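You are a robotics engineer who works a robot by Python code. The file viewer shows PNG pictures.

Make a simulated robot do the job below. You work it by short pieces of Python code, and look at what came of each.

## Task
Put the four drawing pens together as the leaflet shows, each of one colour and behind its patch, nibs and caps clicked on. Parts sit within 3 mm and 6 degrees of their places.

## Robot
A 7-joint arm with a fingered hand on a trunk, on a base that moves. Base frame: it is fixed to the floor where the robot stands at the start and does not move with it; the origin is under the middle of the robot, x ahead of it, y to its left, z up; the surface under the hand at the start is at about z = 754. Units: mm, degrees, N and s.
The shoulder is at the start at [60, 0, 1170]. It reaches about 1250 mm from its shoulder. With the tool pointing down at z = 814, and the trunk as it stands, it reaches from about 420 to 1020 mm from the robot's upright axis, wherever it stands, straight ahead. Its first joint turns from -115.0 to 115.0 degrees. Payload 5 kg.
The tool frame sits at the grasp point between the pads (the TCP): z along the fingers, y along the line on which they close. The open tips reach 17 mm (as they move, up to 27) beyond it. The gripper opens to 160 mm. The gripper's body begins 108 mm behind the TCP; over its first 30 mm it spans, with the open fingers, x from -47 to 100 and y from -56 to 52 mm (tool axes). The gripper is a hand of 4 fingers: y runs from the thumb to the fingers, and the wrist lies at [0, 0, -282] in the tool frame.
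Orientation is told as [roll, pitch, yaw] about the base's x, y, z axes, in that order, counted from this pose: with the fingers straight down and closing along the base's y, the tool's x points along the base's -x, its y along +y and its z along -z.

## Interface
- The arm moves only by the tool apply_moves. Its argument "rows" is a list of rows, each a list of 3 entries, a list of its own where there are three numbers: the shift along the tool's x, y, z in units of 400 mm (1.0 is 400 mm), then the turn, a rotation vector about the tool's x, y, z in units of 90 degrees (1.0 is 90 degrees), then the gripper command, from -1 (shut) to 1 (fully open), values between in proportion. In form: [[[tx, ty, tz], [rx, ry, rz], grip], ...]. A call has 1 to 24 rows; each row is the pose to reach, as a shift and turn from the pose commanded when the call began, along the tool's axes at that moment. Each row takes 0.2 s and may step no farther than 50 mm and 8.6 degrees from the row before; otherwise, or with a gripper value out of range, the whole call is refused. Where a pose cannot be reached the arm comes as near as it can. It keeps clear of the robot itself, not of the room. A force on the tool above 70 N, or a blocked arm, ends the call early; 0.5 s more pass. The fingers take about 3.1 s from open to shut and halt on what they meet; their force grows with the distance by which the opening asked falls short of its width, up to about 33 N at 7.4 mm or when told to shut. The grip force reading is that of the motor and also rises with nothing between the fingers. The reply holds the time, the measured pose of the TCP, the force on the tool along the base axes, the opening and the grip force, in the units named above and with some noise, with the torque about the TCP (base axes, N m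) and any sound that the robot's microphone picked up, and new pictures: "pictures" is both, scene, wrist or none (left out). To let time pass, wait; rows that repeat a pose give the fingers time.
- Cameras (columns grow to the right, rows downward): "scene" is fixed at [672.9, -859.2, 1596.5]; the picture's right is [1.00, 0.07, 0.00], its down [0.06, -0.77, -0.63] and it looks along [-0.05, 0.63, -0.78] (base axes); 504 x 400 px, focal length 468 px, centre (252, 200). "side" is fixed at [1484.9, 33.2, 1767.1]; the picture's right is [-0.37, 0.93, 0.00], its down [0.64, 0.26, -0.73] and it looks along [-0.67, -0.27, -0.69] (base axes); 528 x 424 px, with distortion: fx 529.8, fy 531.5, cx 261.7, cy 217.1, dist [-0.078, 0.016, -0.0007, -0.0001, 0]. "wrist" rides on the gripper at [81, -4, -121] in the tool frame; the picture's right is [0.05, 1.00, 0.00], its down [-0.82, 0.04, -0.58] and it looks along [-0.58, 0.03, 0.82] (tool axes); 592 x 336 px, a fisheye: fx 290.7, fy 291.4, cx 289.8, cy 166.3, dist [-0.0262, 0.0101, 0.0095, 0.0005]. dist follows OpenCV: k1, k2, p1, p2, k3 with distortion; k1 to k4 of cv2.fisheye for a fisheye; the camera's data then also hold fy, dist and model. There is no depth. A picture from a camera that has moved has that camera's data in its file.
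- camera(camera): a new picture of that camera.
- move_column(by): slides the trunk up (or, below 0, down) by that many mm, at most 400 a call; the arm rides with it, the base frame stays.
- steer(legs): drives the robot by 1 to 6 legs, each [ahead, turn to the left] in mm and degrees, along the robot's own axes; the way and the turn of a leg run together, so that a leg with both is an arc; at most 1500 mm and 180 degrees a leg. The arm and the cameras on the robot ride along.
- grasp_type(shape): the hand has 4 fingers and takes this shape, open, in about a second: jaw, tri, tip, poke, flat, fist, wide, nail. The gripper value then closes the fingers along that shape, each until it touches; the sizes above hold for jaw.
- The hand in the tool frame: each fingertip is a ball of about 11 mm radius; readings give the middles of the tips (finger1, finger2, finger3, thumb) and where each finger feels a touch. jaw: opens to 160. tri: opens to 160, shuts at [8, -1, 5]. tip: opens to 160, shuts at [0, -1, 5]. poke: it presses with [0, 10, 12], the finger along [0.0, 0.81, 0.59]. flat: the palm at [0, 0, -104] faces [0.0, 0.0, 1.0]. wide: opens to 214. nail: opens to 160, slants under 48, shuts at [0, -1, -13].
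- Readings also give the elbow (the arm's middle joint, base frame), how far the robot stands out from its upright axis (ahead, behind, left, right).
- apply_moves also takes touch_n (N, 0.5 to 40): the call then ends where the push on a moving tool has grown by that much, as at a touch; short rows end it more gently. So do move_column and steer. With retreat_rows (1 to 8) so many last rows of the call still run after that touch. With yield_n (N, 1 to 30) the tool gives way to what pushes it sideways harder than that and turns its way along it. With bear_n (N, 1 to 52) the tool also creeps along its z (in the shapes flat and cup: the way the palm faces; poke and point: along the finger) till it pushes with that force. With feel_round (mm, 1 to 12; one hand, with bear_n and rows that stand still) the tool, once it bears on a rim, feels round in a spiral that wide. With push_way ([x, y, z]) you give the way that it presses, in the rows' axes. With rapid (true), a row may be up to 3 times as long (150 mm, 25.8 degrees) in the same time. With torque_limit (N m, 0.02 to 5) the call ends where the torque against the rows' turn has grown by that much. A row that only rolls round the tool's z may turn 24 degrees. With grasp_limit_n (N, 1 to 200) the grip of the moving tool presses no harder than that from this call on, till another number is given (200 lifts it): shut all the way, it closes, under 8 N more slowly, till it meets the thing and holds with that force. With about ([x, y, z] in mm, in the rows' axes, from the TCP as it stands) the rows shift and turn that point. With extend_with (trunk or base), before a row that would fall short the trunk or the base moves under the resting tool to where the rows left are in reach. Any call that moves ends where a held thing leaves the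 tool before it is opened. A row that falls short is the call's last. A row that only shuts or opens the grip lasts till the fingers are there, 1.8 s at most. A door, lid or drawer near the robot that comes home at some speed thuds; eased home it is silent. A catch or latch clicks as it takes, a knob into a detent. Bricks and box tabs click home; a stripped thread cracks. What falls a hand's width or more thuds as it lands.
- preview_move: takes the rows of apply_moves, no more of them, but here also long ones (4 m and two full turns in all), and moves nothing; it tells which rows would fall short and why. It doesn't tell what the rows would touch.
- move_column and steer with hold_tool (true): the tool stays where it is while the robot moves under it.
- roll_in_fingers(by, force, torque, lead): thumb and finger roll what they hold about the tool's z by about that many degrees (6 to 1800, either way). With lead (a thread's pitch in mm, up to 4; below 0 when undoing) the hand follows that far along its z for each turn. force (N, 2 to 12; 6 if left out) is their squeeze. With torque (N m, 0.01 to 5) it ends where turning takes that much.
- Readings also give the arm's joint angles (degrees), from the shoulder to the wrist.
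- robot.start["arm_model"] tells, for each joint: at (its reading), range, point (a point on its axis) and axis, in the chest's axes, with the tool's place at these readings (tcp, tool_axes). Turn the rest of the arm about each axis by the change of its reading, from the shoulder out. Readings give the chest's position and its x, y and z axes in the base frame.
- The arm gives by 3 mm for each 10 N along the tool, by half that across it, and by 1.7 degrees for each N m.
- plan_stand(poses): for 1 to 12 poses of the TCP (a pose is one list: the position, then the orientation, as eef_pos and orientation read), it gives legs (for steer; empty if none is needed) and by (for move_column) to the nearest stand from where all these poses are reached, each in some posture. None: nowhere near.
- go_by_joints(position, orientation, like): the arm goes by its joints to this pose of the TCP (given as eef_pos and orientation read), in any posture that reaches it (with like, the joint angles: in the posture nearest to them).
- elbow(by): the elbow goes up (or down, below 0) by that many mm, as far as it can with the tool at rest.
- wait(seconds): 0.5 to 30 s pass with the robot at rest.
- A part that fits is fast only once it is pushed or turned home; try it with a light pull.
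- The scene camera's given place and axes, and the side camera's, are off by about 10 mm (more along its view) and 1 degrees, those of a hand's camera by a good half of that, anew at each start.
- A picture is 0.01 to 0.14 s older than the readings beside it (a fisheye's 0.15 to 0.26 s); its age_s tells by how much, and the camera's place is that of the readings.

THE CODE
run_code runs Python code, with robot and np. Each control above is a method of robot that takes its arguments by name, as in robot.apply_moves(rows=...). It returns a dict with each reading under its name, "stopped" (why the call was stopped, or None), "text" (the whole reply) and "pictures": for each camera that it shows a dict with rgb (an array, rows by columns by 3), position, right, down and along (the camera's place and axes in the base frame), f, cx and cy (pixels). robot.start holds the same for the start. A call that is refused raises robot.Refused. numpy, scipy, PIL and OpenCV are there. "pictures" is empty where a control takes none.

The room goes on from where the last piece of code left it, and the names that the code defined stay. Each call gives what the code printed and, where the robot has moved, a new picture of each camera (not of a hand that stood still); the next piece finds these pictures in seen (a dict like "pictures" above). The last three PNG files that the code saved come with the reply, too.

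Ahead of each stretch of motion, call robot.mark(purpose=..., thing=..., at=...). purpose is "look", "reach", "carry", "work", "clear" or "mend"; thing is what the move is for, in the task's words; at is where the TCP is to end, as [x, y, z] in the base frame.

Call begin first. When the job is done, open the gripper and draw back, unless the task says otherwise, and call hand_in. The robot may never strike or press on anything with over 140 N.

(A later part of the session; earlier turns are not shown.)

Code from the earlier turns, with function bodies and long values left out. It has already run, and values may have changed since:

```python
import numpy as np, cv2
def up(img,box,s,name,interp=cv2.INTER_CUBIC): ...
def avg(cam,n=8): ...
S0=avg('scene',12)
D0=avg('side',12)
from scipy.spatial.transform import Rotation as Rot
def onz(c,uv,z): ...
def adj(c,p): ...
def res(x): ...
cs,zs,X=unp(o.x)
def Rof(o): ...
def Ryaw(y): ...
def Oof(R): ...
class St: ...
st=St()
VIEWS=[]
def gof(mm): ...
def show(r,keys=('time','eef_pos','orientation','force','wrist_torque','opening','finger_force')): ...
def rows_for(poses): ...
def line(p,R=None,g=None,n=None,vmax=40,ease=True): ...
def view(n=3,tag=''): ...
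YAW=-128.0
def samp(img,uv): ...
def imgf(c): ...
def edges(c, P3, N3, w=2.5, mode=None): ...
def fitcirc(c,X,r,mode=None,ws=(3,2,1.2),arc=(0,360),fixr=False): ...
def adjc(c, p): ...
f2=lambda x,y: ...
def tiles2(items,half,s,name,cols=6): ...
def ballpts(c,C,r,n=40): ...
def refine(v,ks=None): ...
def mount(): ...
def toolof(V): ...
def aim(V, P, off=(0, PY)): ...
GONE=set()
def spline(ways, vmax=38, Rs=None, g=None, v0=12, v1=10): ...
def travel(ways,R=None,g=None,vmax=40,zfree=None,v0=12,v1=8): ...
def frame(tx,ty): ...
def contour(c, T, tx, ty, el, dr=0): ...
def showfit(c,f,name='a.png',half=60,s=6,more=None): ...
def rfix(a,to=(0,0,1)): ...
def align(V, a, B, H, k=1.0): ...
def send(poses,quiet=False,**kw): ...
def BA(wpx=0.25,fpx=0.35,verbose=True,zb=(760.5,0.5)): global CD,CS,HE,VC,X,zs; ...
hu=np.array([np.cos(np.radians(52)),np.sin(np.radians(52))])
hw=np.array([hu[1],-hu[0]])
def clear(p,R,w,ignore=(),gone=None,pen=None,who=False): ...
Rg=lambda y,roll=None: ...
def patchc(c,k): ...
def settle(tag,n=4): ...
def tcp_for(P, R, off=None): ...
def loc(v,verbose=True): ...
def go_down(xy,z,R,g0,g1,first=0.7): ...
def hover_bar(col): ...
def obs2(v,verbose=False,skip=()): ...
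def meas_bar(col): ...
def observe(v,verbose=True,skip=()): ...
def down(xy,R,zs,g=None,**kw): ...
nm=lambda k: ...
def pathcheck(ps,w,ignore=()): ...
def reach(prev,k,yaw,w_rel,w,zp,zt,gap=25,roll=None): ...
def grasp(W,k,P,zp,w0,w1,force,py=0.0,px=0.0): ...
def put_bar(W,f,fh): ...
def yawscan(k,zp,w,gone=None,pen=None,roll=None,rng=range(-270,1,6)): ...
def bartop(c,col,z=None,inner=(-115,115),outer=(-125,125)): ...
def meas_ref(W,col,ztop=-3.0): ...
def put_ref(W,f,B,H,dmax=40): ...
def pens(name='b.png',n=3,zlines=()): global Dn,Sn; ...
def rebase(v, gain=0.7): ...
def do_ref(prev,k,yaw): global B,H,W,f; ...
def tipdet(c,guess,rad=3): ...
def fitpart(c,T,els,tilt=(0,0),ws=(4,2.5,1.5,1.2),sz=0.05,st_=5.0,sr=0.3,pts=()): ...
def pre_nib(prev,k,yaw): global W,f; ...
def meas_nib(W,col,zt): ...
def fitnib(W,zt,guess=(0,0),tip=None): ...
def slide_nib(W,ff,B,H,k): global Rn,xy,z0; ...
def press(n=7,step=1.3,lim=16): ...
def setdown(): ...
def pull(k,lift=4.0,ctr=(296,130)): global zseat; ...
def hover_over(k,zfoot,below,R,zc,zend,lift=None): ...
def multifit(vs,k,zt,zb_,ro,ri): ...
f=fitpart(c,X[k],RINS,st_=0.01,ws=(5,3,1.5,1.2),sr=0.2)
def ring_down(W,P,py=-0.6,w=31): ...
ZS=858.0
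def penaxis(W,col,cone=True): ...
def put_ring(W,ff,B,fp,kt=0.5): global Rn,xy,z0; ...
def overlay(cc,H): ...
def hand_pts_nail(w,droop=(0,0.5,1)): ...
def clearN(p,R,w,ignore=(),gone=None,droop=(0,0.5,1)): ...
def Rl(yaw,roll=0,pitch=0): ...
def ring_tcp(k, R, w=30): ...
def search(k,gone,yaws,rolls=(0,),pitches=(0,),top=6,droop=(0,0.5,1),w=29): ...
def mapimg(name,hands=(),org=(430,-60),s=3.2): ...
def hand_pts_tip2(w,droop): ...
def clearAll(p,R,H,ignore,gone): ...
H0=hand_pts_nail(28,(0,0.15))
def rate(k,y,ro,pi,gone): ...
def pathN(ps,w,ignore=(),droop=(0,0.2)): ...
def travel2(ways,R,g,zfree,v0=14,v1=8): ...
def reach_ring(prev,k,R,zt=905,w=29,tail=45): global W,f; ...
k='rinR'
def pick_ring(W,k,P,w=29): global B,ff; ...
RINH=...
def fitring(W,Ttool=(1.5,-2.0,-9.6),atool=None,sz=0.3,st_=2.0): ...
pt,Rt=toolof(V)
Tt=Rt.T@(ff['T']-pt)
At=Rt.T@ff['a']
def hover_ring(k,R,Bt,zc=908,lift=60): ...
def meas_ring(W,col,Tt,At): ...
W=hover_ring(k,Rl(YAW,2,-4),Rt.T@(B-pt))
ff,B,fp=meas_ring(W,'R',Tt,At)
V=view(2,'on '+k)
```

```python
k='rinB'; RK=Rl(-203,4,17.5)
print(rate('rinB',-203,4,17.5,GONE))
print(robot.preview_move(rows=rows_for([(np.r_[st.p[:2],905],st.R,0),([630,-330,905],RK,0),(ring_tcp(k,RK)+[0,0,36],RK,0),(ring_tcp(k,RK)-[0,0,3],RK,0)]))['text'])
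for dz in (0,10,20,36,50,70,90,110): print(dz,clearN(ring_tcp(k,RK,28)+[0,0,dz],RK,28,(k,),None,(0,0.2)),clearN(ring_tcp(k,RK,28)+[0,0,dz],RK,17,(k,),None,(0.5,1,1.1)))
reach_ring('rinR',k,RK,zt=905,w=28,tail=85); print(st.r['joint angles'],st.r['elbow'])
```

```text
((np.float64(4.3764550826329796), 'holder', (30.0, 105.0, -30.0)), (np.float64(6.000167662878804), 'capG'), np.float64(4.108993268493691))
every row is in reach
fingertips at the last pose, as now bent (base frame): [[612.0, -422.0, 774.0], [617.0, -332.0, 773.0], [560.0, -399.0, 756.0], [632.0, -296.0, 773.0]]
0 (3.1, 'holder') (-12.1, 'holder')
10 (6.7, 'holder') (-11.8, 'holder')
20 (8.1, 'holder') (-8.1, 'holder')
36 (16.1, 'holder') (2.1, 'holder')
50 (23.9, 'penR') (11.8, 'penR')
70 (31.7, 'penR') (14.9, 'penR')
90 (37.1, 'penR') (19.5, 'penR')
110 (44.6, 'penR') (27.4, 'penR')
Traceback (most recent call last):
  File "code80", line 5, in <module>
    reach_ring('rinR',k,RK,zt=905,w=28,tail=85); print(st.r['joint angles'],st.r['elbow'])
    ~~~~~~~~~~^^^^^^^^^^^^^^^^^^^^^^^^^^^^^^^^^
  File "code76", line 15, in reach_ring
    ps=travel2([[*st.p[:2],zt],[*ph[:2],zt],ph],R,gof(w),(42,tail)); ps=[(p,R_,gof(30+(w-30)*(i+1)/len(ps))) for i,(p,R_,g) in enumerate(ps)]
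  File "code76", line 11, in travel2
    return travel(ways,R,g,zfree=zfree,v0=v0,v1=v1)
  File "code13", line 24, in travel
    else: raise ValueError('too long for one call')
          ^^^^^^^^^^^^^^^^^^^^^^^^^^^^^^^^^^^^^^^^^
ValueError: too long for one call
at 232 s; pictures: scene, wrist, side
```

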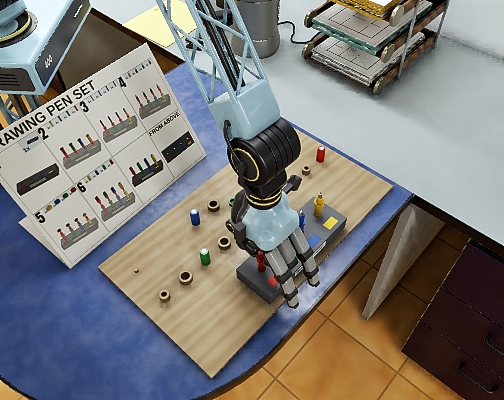

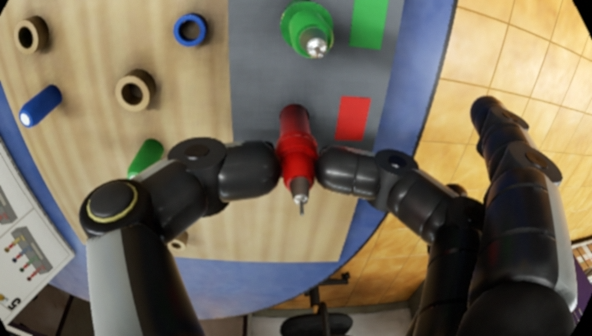

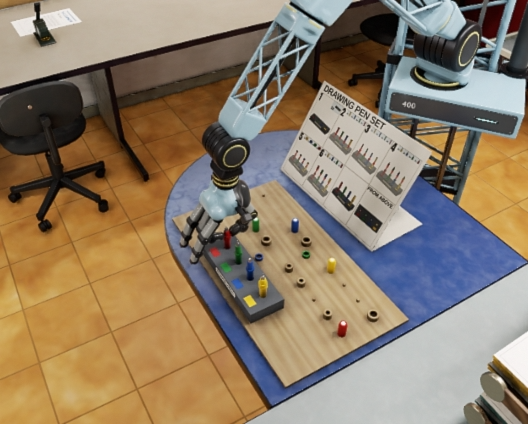

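```python
def travel(ways,R=None,g=None,vmax=40,zfree=(0,0),v0=12,v1=8):
    Q,s=spline(ways); L=s[-1]; R=st.R if R is None else R; g=st.g if g is None else g
    w=Rot.from_matrix(st.R.T@R).as_rotvec(); A=np.degrees(np.linalg.norm(w))
    u=np.linspace(0,L,800); f=np.clip((u-zfree[0])/max(1e-6,L-zfree[0]-zfree[1]),0,1)
    v=np.minimum(np.minimum(np.sqrt((0.6*v0)**2+2*13*u),np.sqrt((0.35*v1)**2+2*11*(L-u))),vmax)
    m=np.r_[0,np.cumsum(np.maximum(np.diff(u)/v[1:],np.diff(f)*A/8.45))]; n=int(np.ceil(m[-1]))
    if n>24: raise ValueError('too long for one call %.1f'%m[-1])
    uu=np.interp(np.arange(1,n+1)*m[-1]/n,m,u); ff_=np.interp(uu,u,f)
    return [(np.array([np.interp(a,s,Q[:,j]) for j in range(3)]),st.R@Rot.from_rotvec(w*b).as_matrix(),st.g+(g-st.g)*b) for a,b in zip(uu,ff_)]
reach_ring('rinR',k,RK,zt=905,w=28,tail=70); print(st.r['joint angles'],st.r['elbow'])
```

```text
rows 15 clearance (15.1, 'holder', [628.0, -320.0, 800.0])
time: 237.4 | eef_pos: [625.8, -320.1, 798.0] | orientation: [4.2, 17.5, 157.1] | force: [0.2, 0.1, 0.2] | wrist_torque: [-0.03, 0.04, -0.04] | opening: 29.0 | finger_force: 0.1 | fingertips: [[30.1, 124.3, -15.0], [0.7, 25.0, -12.1], [-30.5, 124.4, -15.1], [0.0, -27.1, -13.7]]
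   meas-cmd [-1.8 -0.2 -1.8]
view 57 pre rinB cam in tool [  80.6   -4.6 -119.7]
marks ['capG']
loc 1 marks corr [ 0.19  0.52  0.47  0.01  0.01 -0.02] tool-cmd [-2.12  1.28 -0.27]
[-0.17 -0.03  0.  ] {'i': 0.14, 'o': -1.59} [0.0, 0.16, 0.06]
[25.4, 45.1, -3.6, 117.3, 42.2, -0.1, 43.7] [405.0, -168.3, 1492.9]
at 238 s; pictures: scene, wrist, side, b.png
```

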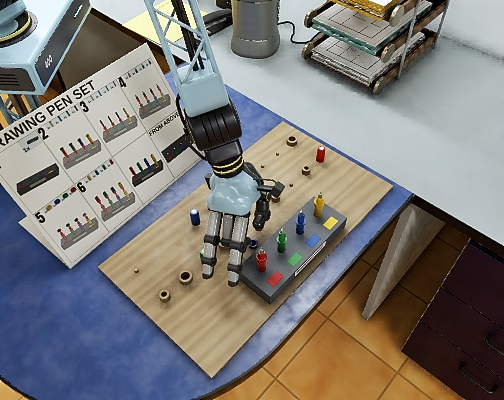

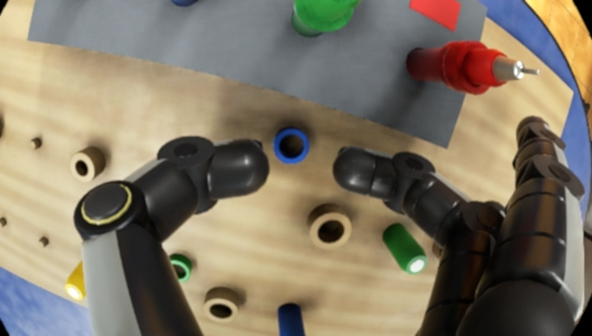

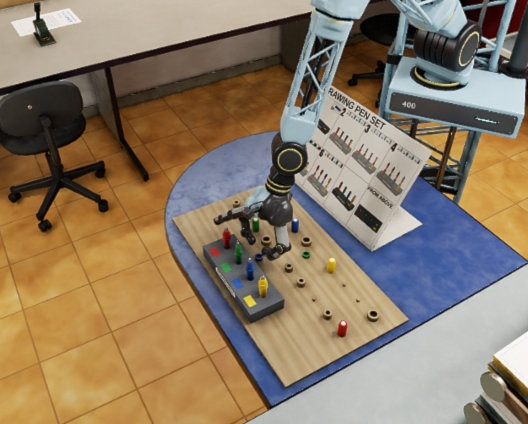

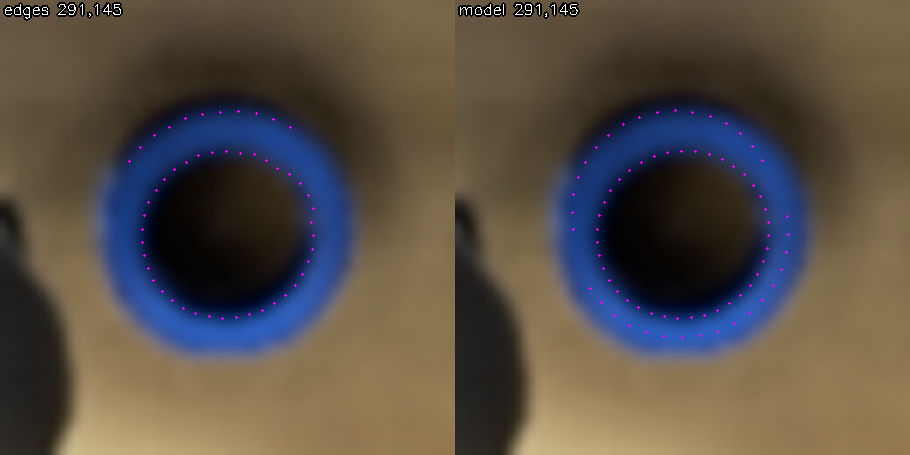

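```python
c=adjc(W,HE); M=(X['hG']+X['hB'])/2; q=onz(c,(446.3,147.5),798.3)[0]-M; print('corner along/across',q[:2]@hu,q[:2]@hw)
P=fitcirc(c,X[k],7.0,mode=(1,1,1))['X']; print(P-X[k])
pt,Rt=toolof(W); R=st.R; w=28
nom=ring_tcp(k,R,w); xy=W['cmd'][0][:2]+(P[:2]-(pt+Rt@np.array([0.9,-1.8,-12.0]))[:2]); zc=W['cmd'][0][2]+(nom[2]-pt[2])
true_xy=xy+(pt-W['cmd'][0])[:2]
D=clearAll(np.r_[true_xy,nom[2]],R,H0,(k,),GONE); print('correction',(xy-st.p[:2]).round(1),zc,sorted((round(v[0],1),n) for n,v in D.items())[:4])
print(robot.preview_move(rows=rows_for([(np.r_[xy,z],R,st.g) for z in (zc+25,zc+10,zc-3)]))['text'])
r=down(xy,R,[zc+31,zc+26,zc+21,zc+16,zc+12,zc+8,zc+5,zc+2.5,zc+0.8,zc-0.6,zc-2,zc-3.4],touch_n=2.5)
print(r['joint angles'],'stopped at',st.p[2]-zc)
V=view(3,'down '+k); up(V['rgb'],(130,40,592,260),3,'a.png')
Sn=adj(avg('scene',3),CS); up(Sn['rgb'],(180,190,300,310),8,'b.png')
```

```text
corner along/across -123.89729844317948 -36.52750176336664
[-0.15842316 -0.02363204  0.        ]
correction [-0.2 -0.9] 764.1117819067061 [(np.float64(5.1), 'capG'), (np.float64(5.3), 'holder'), (np.float64(8.2), 'colrefR'), (np.float64(9.6), 'penG')]
every row is in reach
fingertips at the last pose, as now bent (base frame): [[599.0, -442.0, 793.0], [614.0, -341.0, 774.0], [546.0, -420.0, 775.0], [635.0, -293.0, 773.0]]
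time: 240.8 | eef_pos: [628.5, -321.2, 765.4] | orientation: [4.1, 17.5, 157.1] | force: [0.1, 0.1, 1.2] | wrist_torque: [0.02, 0.0, 0.0] | opening: 29.1 | finger_force: 0.0 | fingertips: [[30.1, 124.3, -15.0], [0.7, 25.0, -12.1], [-30.5, 124.4, -15.1], [0.0, -27.1, -13.7]] | touch: [-, -, -, [-7.7, -27.5, -1.9]] | stopped in row 12: the force on the tool changed by as much as was asked; the commanded pose now lies on the row's line, as far along as the tool got
   meas-cmd [ 1.1 -0.4  0. ]
[28.5, 48.7, 0.0, 116.1, 41.4, -3.4, 43.3] stopped at 1.2882180932938354
view 58 down rinB cam in tool [  79.3   -3.  -120.3]
at 241 s; pictures: scene, wrist, side, a.png, b.png
```

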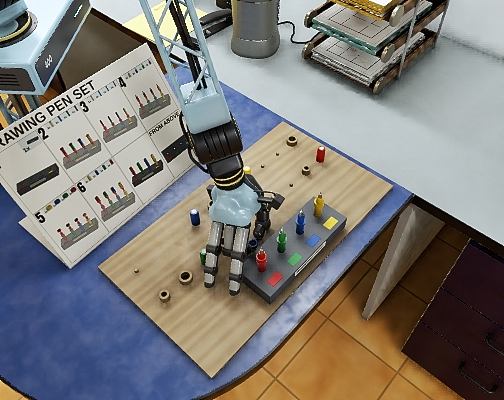

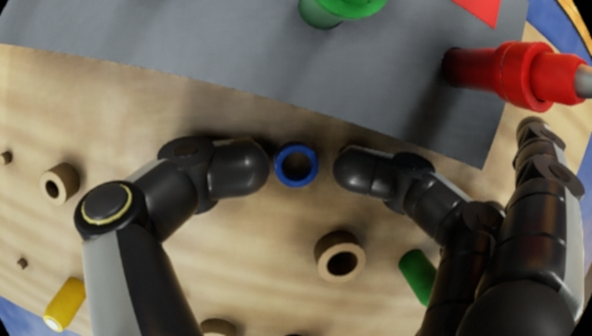

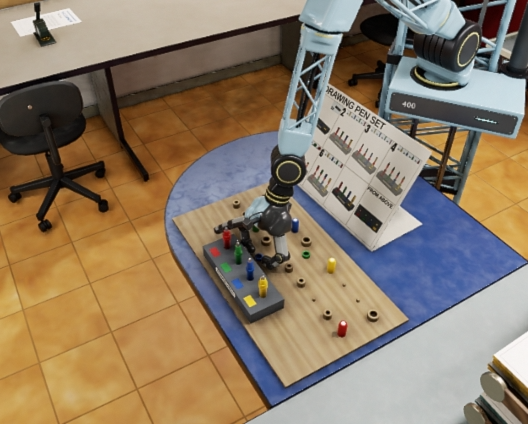

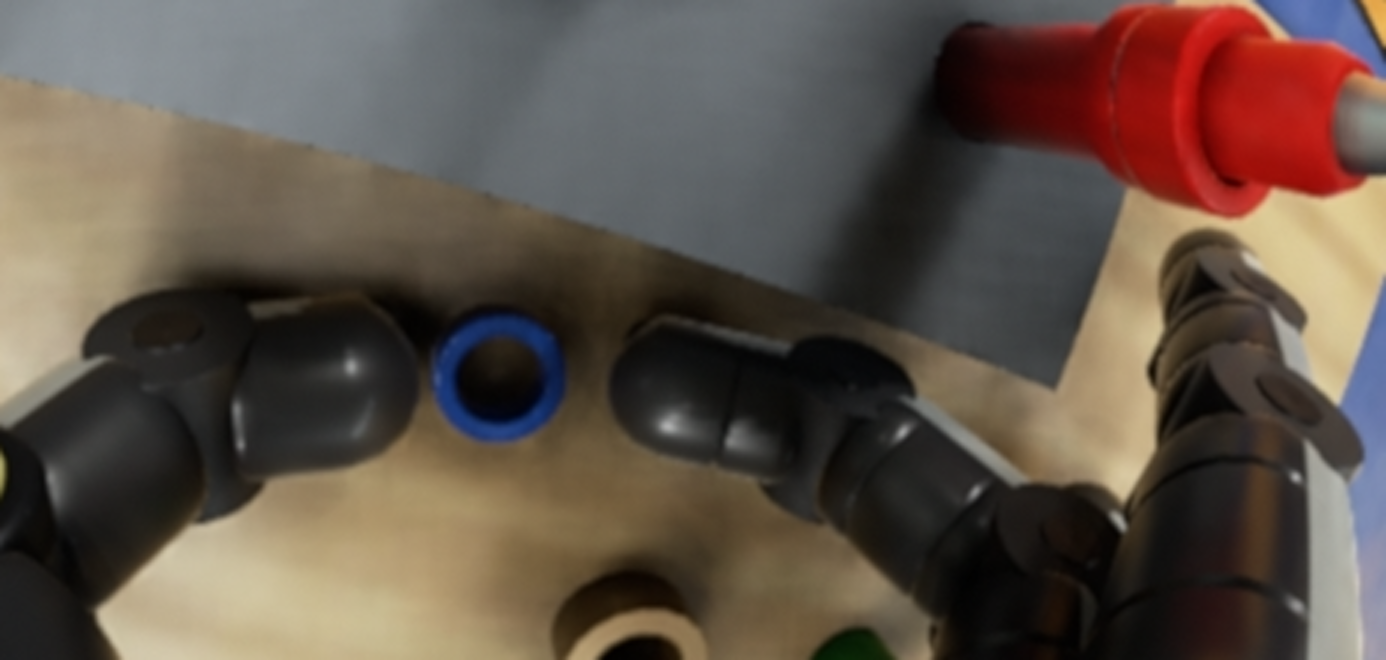

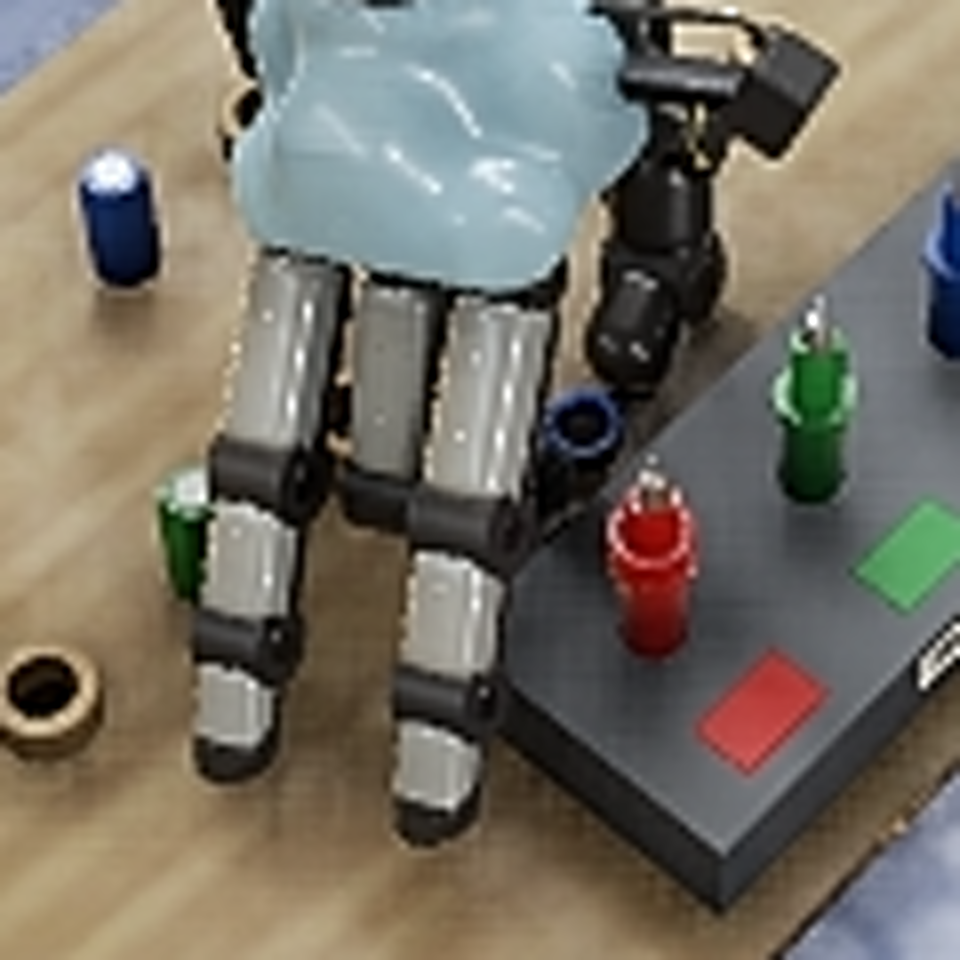

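```python
def close_lift(k,press=1.6):
    R=st.R; p=st.p.copy()
    r=send([(p-[0,0,press*a],R,-1) for a in (0.3,0.6,0.8,1.0)],grasp_limit_n=5)
    if r['opening']>19.5: r=send([(st.p-[0,0,0.3],R,-1)])
    assert 11<r['opening']<19.5
    GONE.add(k); h=X['h'+k[3]]; robot.mark(purpose='carry',thing=nm(k),at=[float(h[0]),float(h[1]),834])
    r=down(st.p[:2],R,p[2]+np.array([4,12,20,28,36,44]))
    return r
r=close_lift(k)
V=view(3,'lift '+k); pt,Rt=toolof(V); up(V['rgb'],(200,80,400,230),5,'b.png')
T0=np.array([0.9,-2,-12.0])+RK.T@np.array([0,0,-5.5]); print(T0)
ff,B=fitring(V,T0,sz=1.0); showfit(adjc(V,HE),ff,'a.png',half=36,s=8)
```

```text
time: 242.9 | eef_pos: [626.4, -322.2, 766.9] | orientation: [4.9, 17.4, 157.2] | force: [-1.5, -2.4, 6.3] | wrist_torque: [-0.34, 0.28, -0.01] | opening: 12.9 | finger_force: 5.0 | fingertips: [[29.6, 105.7, -1.3], [0.4, 15.4, -12.1], [-30.6, 112.6, -5.8], [0.1, -20.9, -14.1]] | touch: [[30.6, 87.6, -18.3], [-0.7, 7.7, -5.4], [-32.6, 112.6, 1.9], [-3.0, -12.7, -7.0]]
   meas-cmd [-1.  -1.4  3.1]
time: 244.7 | eef_pos: [627.2, -321.2, 808.3] | orientation: [4.0, 17.5, 157.1] | force: [-0.2, 0.1, -0.2] | wrist_torque: [-0.01, 0.03, 0.03] | opening: 12.7 | finger_force: 3.3 | fingertips: [[30.8, 108.5, -2.3], [0.4, 15.4, -12.1], [-30.1, 108.9, -2.5], [0.1, -20.9, -14.1]] | touch: [-, [0.0, 8.7, -2.6], -, [-3.0, -11.4, -6.0]]
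   meas-cmd [-0.2 -0.4 -1.1]
view 59 lift rinB cam in tool [  80.4   -4.3 -120.6]
[-0.7538819  -2.36590362 -6.76733441]
top [-0.35 -1.18 -6.53] foot [-2.84 -2.3   1.41] tilt [-1.7  -3.38] {'i': 0.23, 'o': -0.25} [0.14, 0.08, 0.07, 0.18, 0.12]
at 245 s; pictures: scene, wrist, side, b.png, a.png
```

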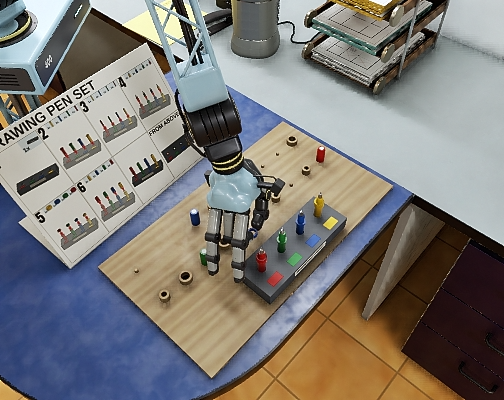

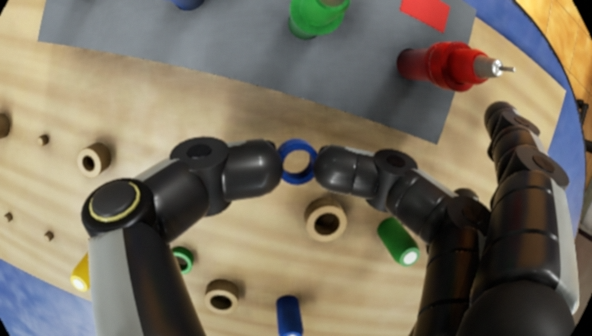

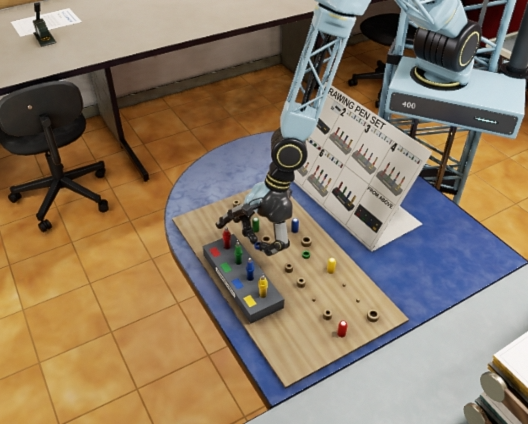

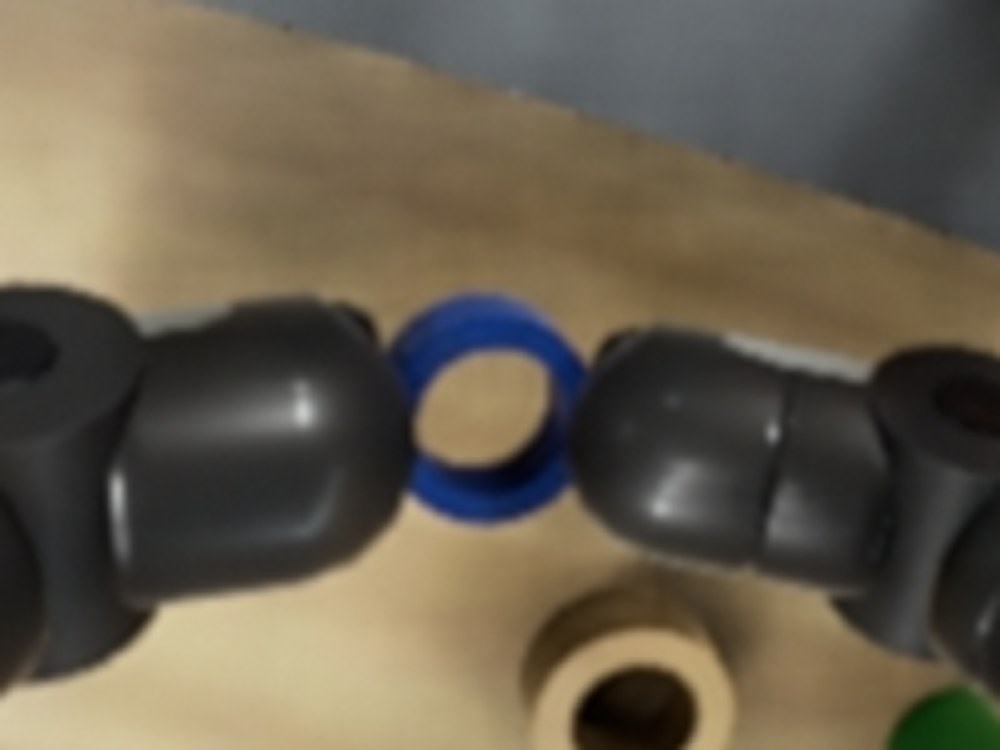

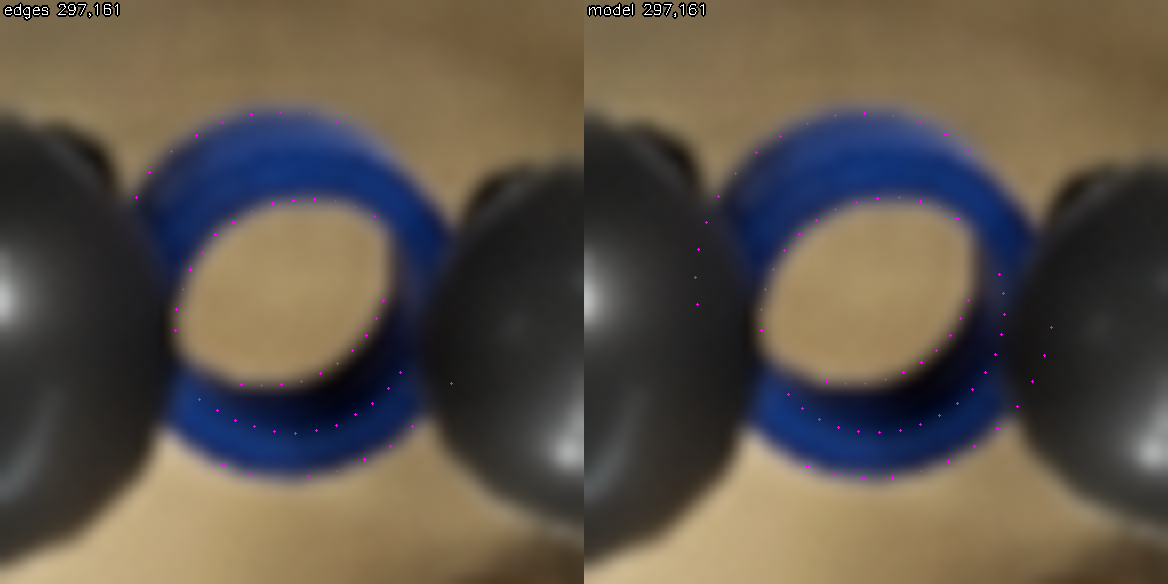

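```python
Tt=Rt.T@(ff['T']-pt); At=Rt.T@ff['a']; Bt=Rt.T@(B-pt)
Rp=Rl(YAW,4,17.5); Rp=Rot.from_rotvec(0.8*Rot.from_matrix(rfix(Rp@At)).as_rotvec()).as_matrix()@Rp; print(Oof(Rp))
W=hover_ring(k,Rp,Bt,zc=908,lift=45)
ff,B,fp=meas_ring(W,'B',Tt,At)
Sn=adj(avg('scene',3),CS); Dn=adj(avg('side',3),CD)
for nm_,a,b,p in (('S',S0,Sn,CS),('D',D0,Dn,CD)):
    for kk in ('pR','pG','pY'):
        qa,qb=patchc(adj(a,p),kk),patchc(b,kk); print(nm_,kk,None if qa is None or qb is None else (qb-qa).round(2))
```

```text
[   7.21585496   17.32046804 -127.03754884]
rows 12 clearance (15.4, 'penB', [726.0, -299.0, 886.0])
time: 247.5 | eef_pos: [723.9, -297.2, 886.3] | orientation: [7.0, 17.4, -126.9] | force: [-0.2, -0.2, 0.2] | wrist_torque: [0.01, 0.02, 0.03] | opening: 11.7 | finger_force: 3.4 | fingertips: [[30.3, 102.0, 1.0], [-0.1, 14.9, -12.3], [-29.7, 102.3, 0.2], [0.1, -20.9, -14.1]] | touch: [-, [0.2, 8.4, -3.0], -, [-4.2, -12.5, -4.4]]
   meas-cmd [-1.7  2.  -0.2]
view 60 hover rinB cam in tool [  78.9   -3.5 -121.8]
marks ['capB', 'pR', 'pY']
loc 3 marks corr [-0.05  0.42 -0.02  0.01  0.03 -0.03] tool-cmd [-2.9   0.04  0.55]
top [-0.05 -1.42 -6.46] foot [-2.66 -2.5   1.45] tilt [ 0.94 -0.01] {'i': 0.07, 'o': -0.21} [0.06, 0.08, 0.16, 0.13, 0.14]
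sleeve top-hole [-0.48 -0.3  59.68] [-0.53 -0.47] {'b': 0.55, 'cone': 0.07, 'fl': -0.14, 'fn': -0.01, 'sl': 1.42} [0.21, 0.41, 0.32, 0.22, 0.18, 0.15, 0.11, 0.35] axis at holder [ 0.07  0.19 -0.01] target-foot [  1.46   0.09 -27.02]
S pR [0.05 0.21 0.  ]
S pG None
S pY None
D pR None
D pG [-0.01 -0.3   0.  ]
D pY [0.02 0.04 0.  ]
at 248 s; pictures: scene, wrist, side, a.png
```

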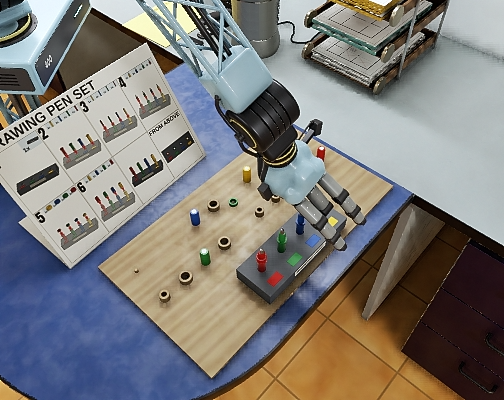

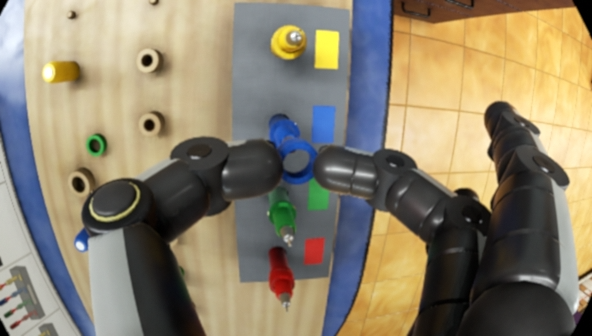

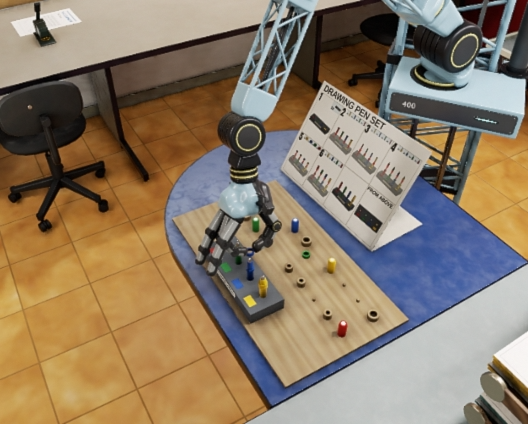

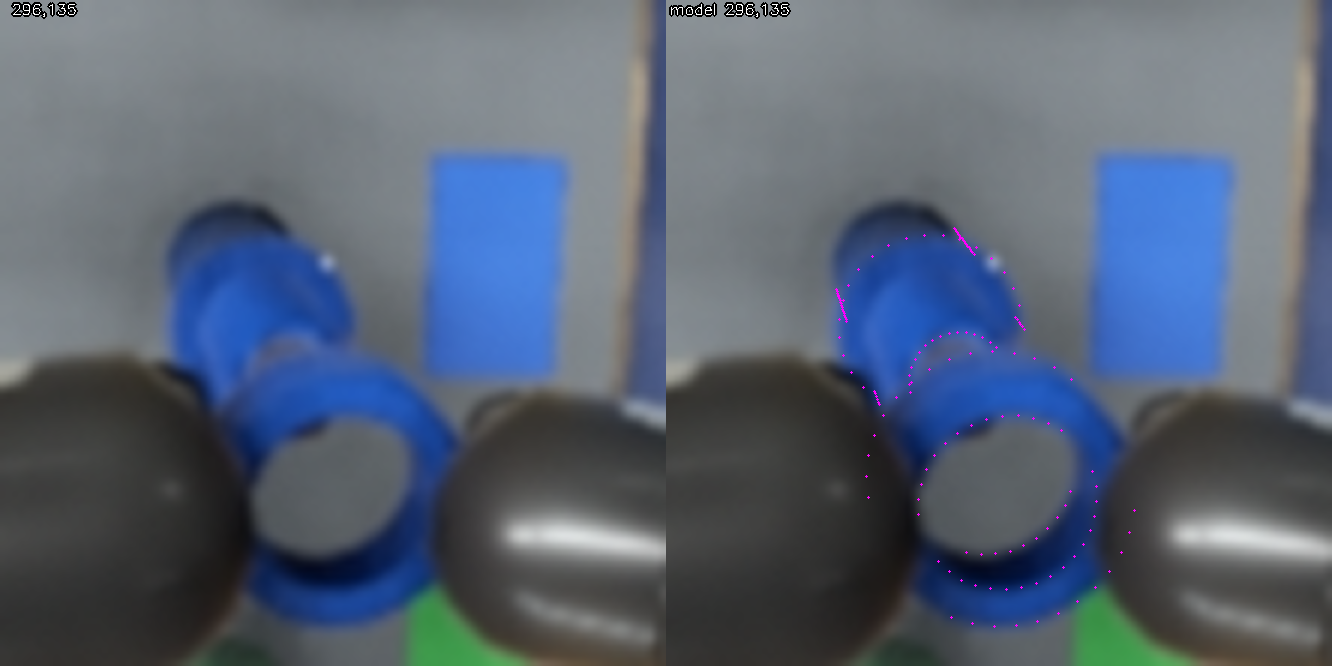

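```python
d=put_ring(W,ff,B,fp,kt=0.5)
V=view(2,'on '+k); up(V['rgb'],(200,70,400,230),6,'a.png')
```

```text
[   7.6   17.6 -126.9] [1.4 0.1] 859.9367249499932
time: 251.4 | eef_pos: [728.0, -299.2, 838.6] | orientation: [7.3, 17.8, -126.8] | force: [-0.7, -0.7, 0.9] | wrist_torque: [-0.01, -0.01, 0.01] | opening: 12.4 | finger_force: 3.3 | fingertips: [[29.9, 110.2, -3.6], [-0.1, 14.9, -12.3], [-30.1, 109.3, -3.0], [0.1, -20.9, -14.1]] | touch: [-, [-1.6, 8.1, -4.2], -, [-2.8, -11.7, -6.1]] | stopped in row 14: the force on the tool changed by as much as was asked; the commanded pose now lies on the row's line, as far along as the tool got
   meas-cmd [ 1.  -0.2  0. ]
depth 21.33672494999314
view 61 on rinB cam in tool [  80.8   -4.4 -120.9]
at 251 s; pictures: scene, wrist, side, a.png
```

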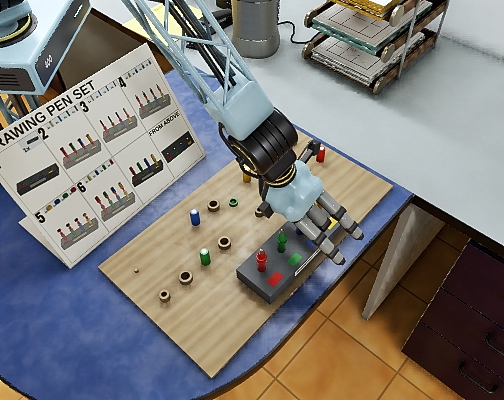

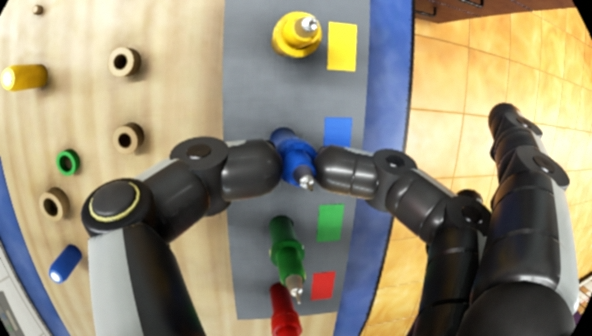

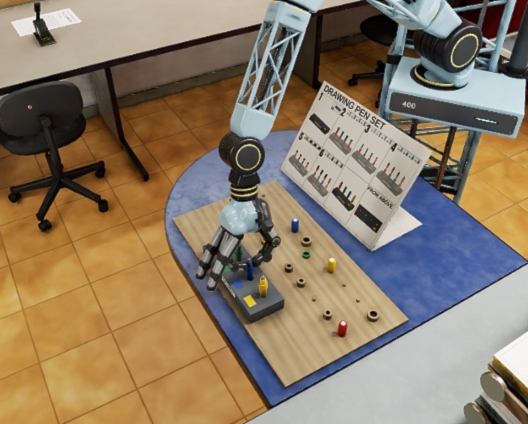

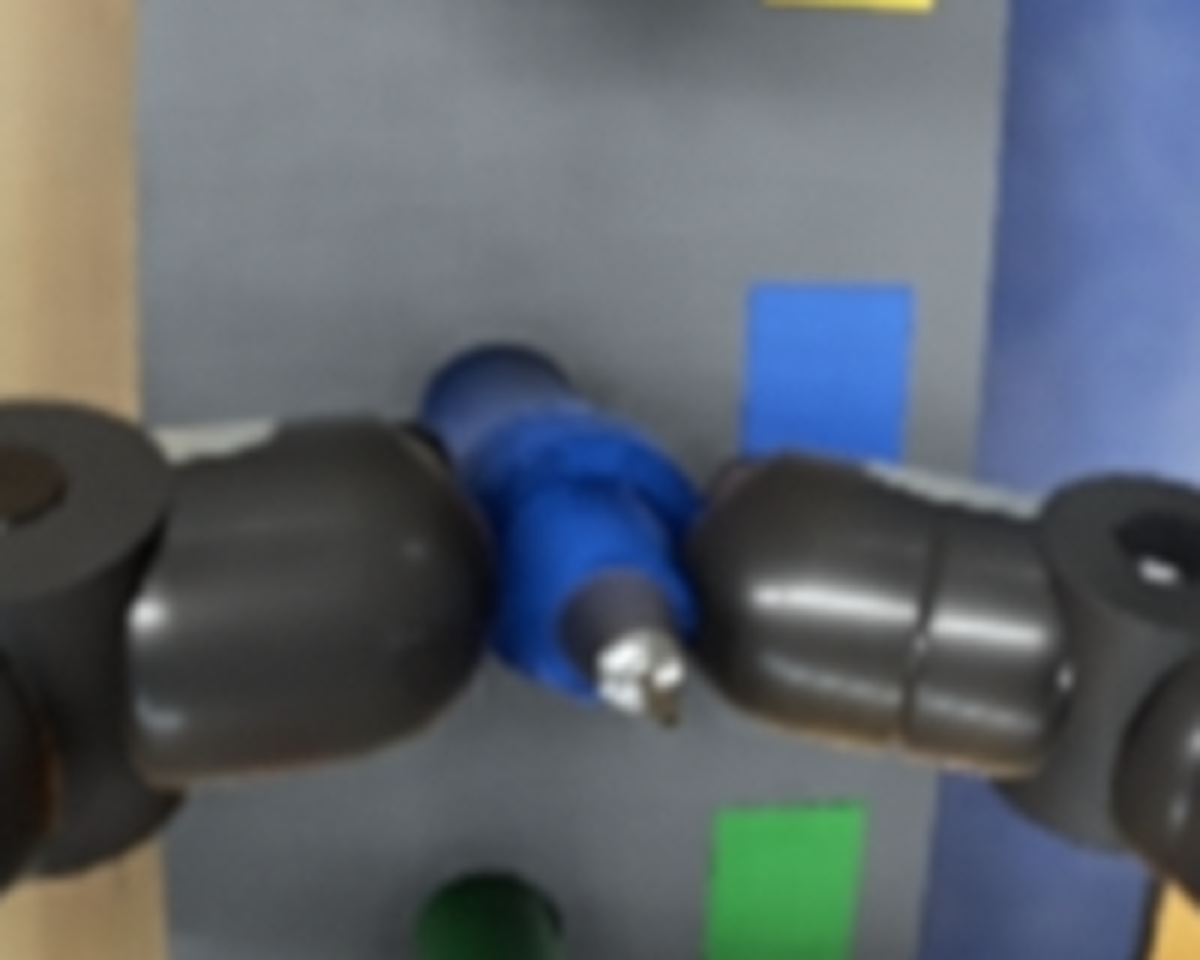

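```python
k='rinG'; RK=Rl(31,0.5,0)
print(robot.preview_move(rows=rows_for([(np.r_[st.p[:2],905],st.R,0),([650,-250,905],Rl(-48,3,8),0),(ring_tcp(k,RK)+[0,0,100],RK,0),(ring_tcp(k,RK)-[0,0,3],RK,0)]))['text'])
reach_ring('rinB',k,RK,zt=903,w=30,tail=14); print(st.r['joint angles'])
pens('a.png',zlines=(834.3,842.8,858,874))
```

```text
every row is in reach
fingertips at the last pose, as now bent (base frame): [[487.0, -126.0, 763.0], [562.0, -192.0, 770.0], [539.0, -95.0, 762.0], [581.0, -223.0, 772.0]]
rows 23 clearance (22.7, 'penB', [725.0, -298.0, 891.0])
time: 258.3 | eef_pos: [571.4, -206.1, 795.9] | orientation: [0.7, -0.2, 31.0] | force: [0.1, -0.6, -0.5] | wrist_torque: [0.04, 0.01, -0.01] | opening: 29.8 | finger_force: 0.0 | fingertips: [[30.2, 124.3, -14.9], [0.1, 25.2, -12.2], [-30.2, 121.7, -12.8], [-0.1, -27.9, -14.1]]
   meas-cmd [ 0.3 -0.1 -1.7]
view 62 pre rinG cam in tool [  81.8   -2.4 -120.7]
marks []
loc 0 marks corr [ 0.29 -0.18  0.1   0.    0.    0.  ] tool-cmd [-0.45  0.28 -0.16]
[-0.55 -0.85 -0.  ] {'i': 0.36, 'o': 0.03} [0.17, 0.19, 0.13]
[45.6, 47.4, 28.2, 119.4, -50.6, 26.1, -98.9]
at 259 s; pictures: scene, wrist, side, b.png, a.png
```

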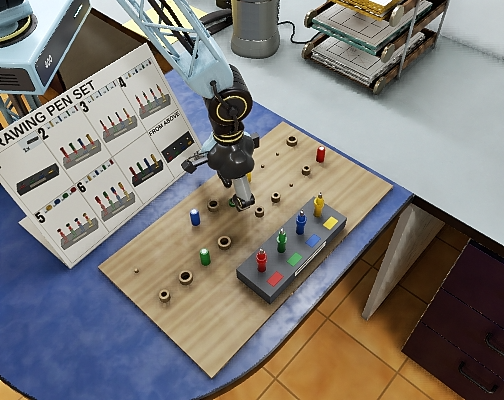

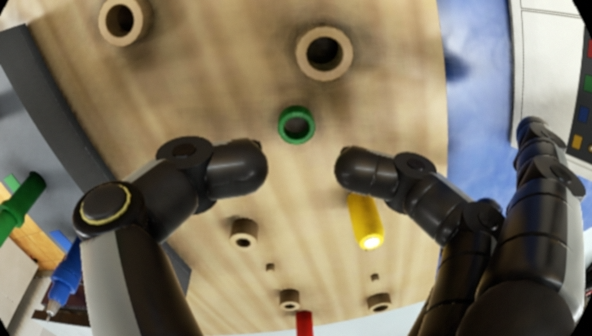

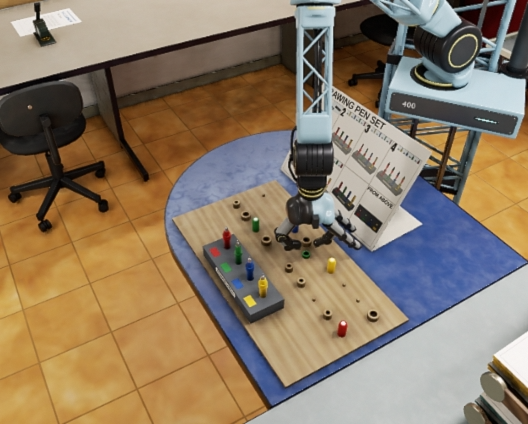

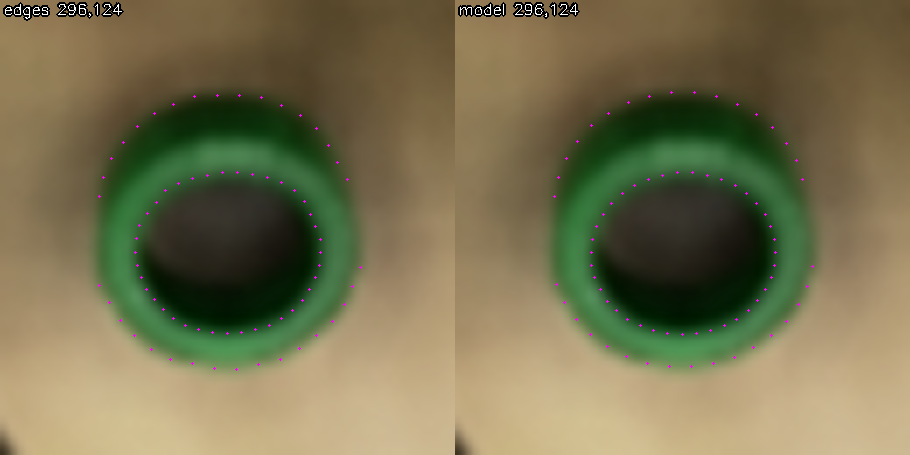

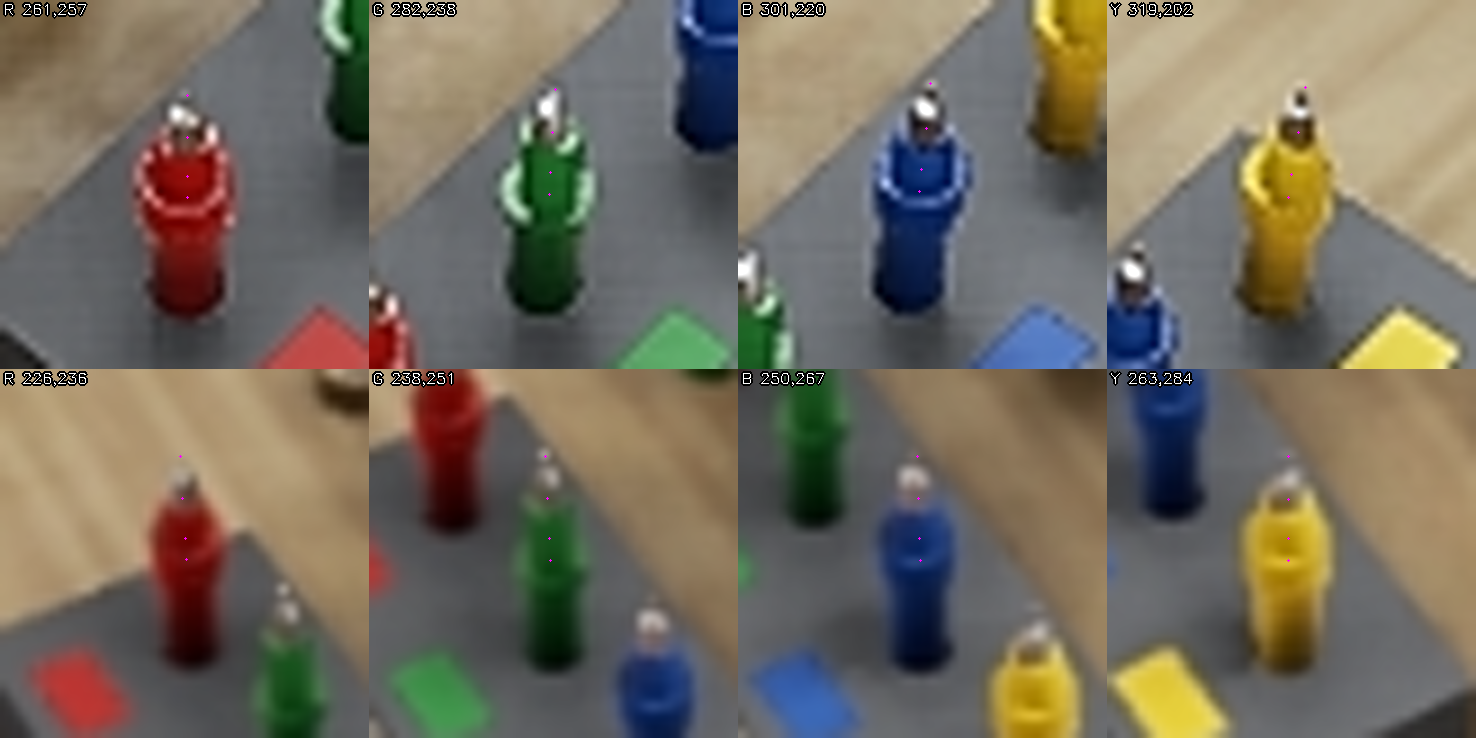

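```python
pt,Rt=toolof(W); R=st.R; nom=ring_tcp(k,R,30)
xy=W['cmd'][0][:2]+(f['T'][:2]-(pt+Rt@np.array([0.9,-1.8,-12.0]))[:2]); zc=W['cmd'][0][2]+(nom[2]-pt[2])
print(xy,zc,st.p)
r=down(xy,R,[zc+30,zc+25,zc+20,zc+15,zc+10,zc+5.5,zc+2.5,zc+0.8,zc-0.6,zc-2,zc-3.4],touch_n=2.5)
print(r['stopped'], st.p[2]-zc)
```

```text
[ 570.59042168 -205.32336144] 761.71107989741 [ 571.10955817 -205.96338416  796.99028703]
time: 261.4 | eef_pos: [570.4, -205.2, 761.9] | orientation: [0.6, -0.2, 31.0] | force: [-1.3, -0.4, 0.3] | wrist_torque: [-0.02, -0.01, 0.01] | opening: 30.4 | finger_force: 0.1 | fingertips: [[30.2, 124.3, -14.9], [0.1, 25.2, -12.2], [-30.2, 121.7, -12.8], [-0.1, -27.9, -14.1]] | touch: [-, -, -, [1.0, -27.9, -2.0]] | stopped in row 11: the force on the tool changed by as much as was asked; the commanded pose now lies on the row's line, as far along as the tool got
   meas-cmd [-0.2  0.1  0. ]
stopped in row 11: the force on the tool changed by as much as was asked; the commanded pose now lies on the row's line, as far along as the tool got 0.188920102590032
at 261 s; pictures: scene, wrist, side
```

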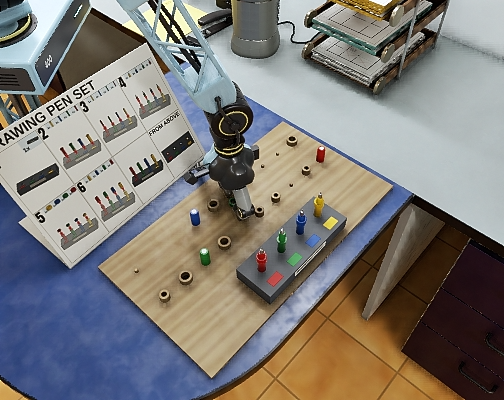

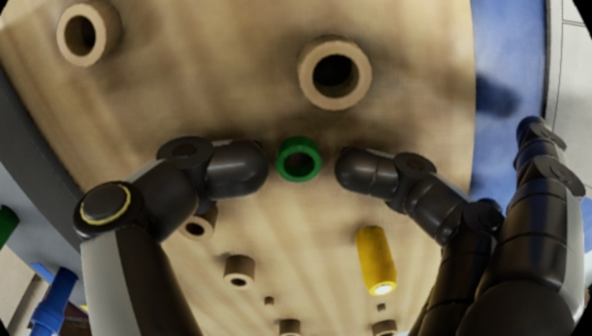

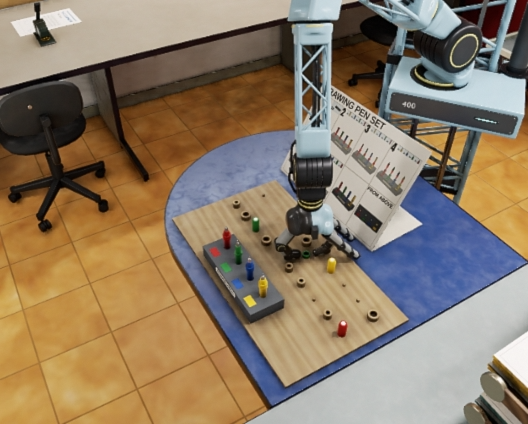

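```python
r=close_lift(k,1.0)
V=view(3,'held rinG'); pt,Rt=toolof(V); ff,B=fitring(V,(1.5,-2,-9.6)); Tt=Rt.T@(ff['T']-pt); At=Rt.T@ff['a']; Bt=Rt.T@(B-pt)
print(Tt.round(2),At.round(3),Bt.round(2),ff['rms'])
tiles2([(adjc(V,HE),(296,150),'',None),(adjc(V,HE),(296,150),'model',ff['m'])],55,6,'a.png')
```

```text
time: 263.6 | eef_pos: [568.2, -203.9, 762.2] | orientation: [1.0, -0.4, 31.1] | force: [-1.3, 1.9, 3.9] | wrist_torque: [0.34, 0.09, 0.07] | opening: 14.6 | finger_force: 5.6 | fingertips: [[30.2, 102.9, 1.1], [0.3, 16.3, -11.9], [-29.8, 114.3, -5.2], [-0.4, -21.6, -14.1]] | touch: [[29.8, 103.5, 10.6], [-0.5, 7.3, -10.6], [-30.1, 111.3, 2.2], [-0.1, -11.8, -9.1]]
   meas-cmd [-2.4  1.4  1.3]
time: 265.3 | eef_pos: [571.2, -203.6, 807.4] | orientation: [0.6, -0.2, 31.0] | force: [0.4, 0.5, -0.5] | wrist_torque: [0.01, -0.03, 0.02] | opening: 14.4 | finger_force: 5.5 | fingertips: [[29.8, 101.1, 0.4], [0.3, 16.3, -11.9], [-30.6, 109.8, -3.4], [-0.4, -21.6, -14.1]] | touch: [-, [-0.2, 8.4, -10.7], -, [-0.1, -11.5, -9.3]]
   meas-cmd [0.6 1.7 1.5]
view 63 held rinG cam in tool [  82.3   -5.3 -119.1]
top [ 1.3  -1.98 -9.59] foot [ 0.95 -1.39 -1.22] tilt [ 0.2  -5.31] {'i': 0.1, 'o': -0.28} [0.16, 0.11, 0.15, 0.15, 0.35]
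[ 1.3  -1.98 -9.59] [ 0.042 -0.07  -0.997] [ 0.95 -1.39 -1.22] [0.16, 0.11, 0.15, 0.15, 0.35]
at 265 s; pictures: scene, wrist, side, a.png
```

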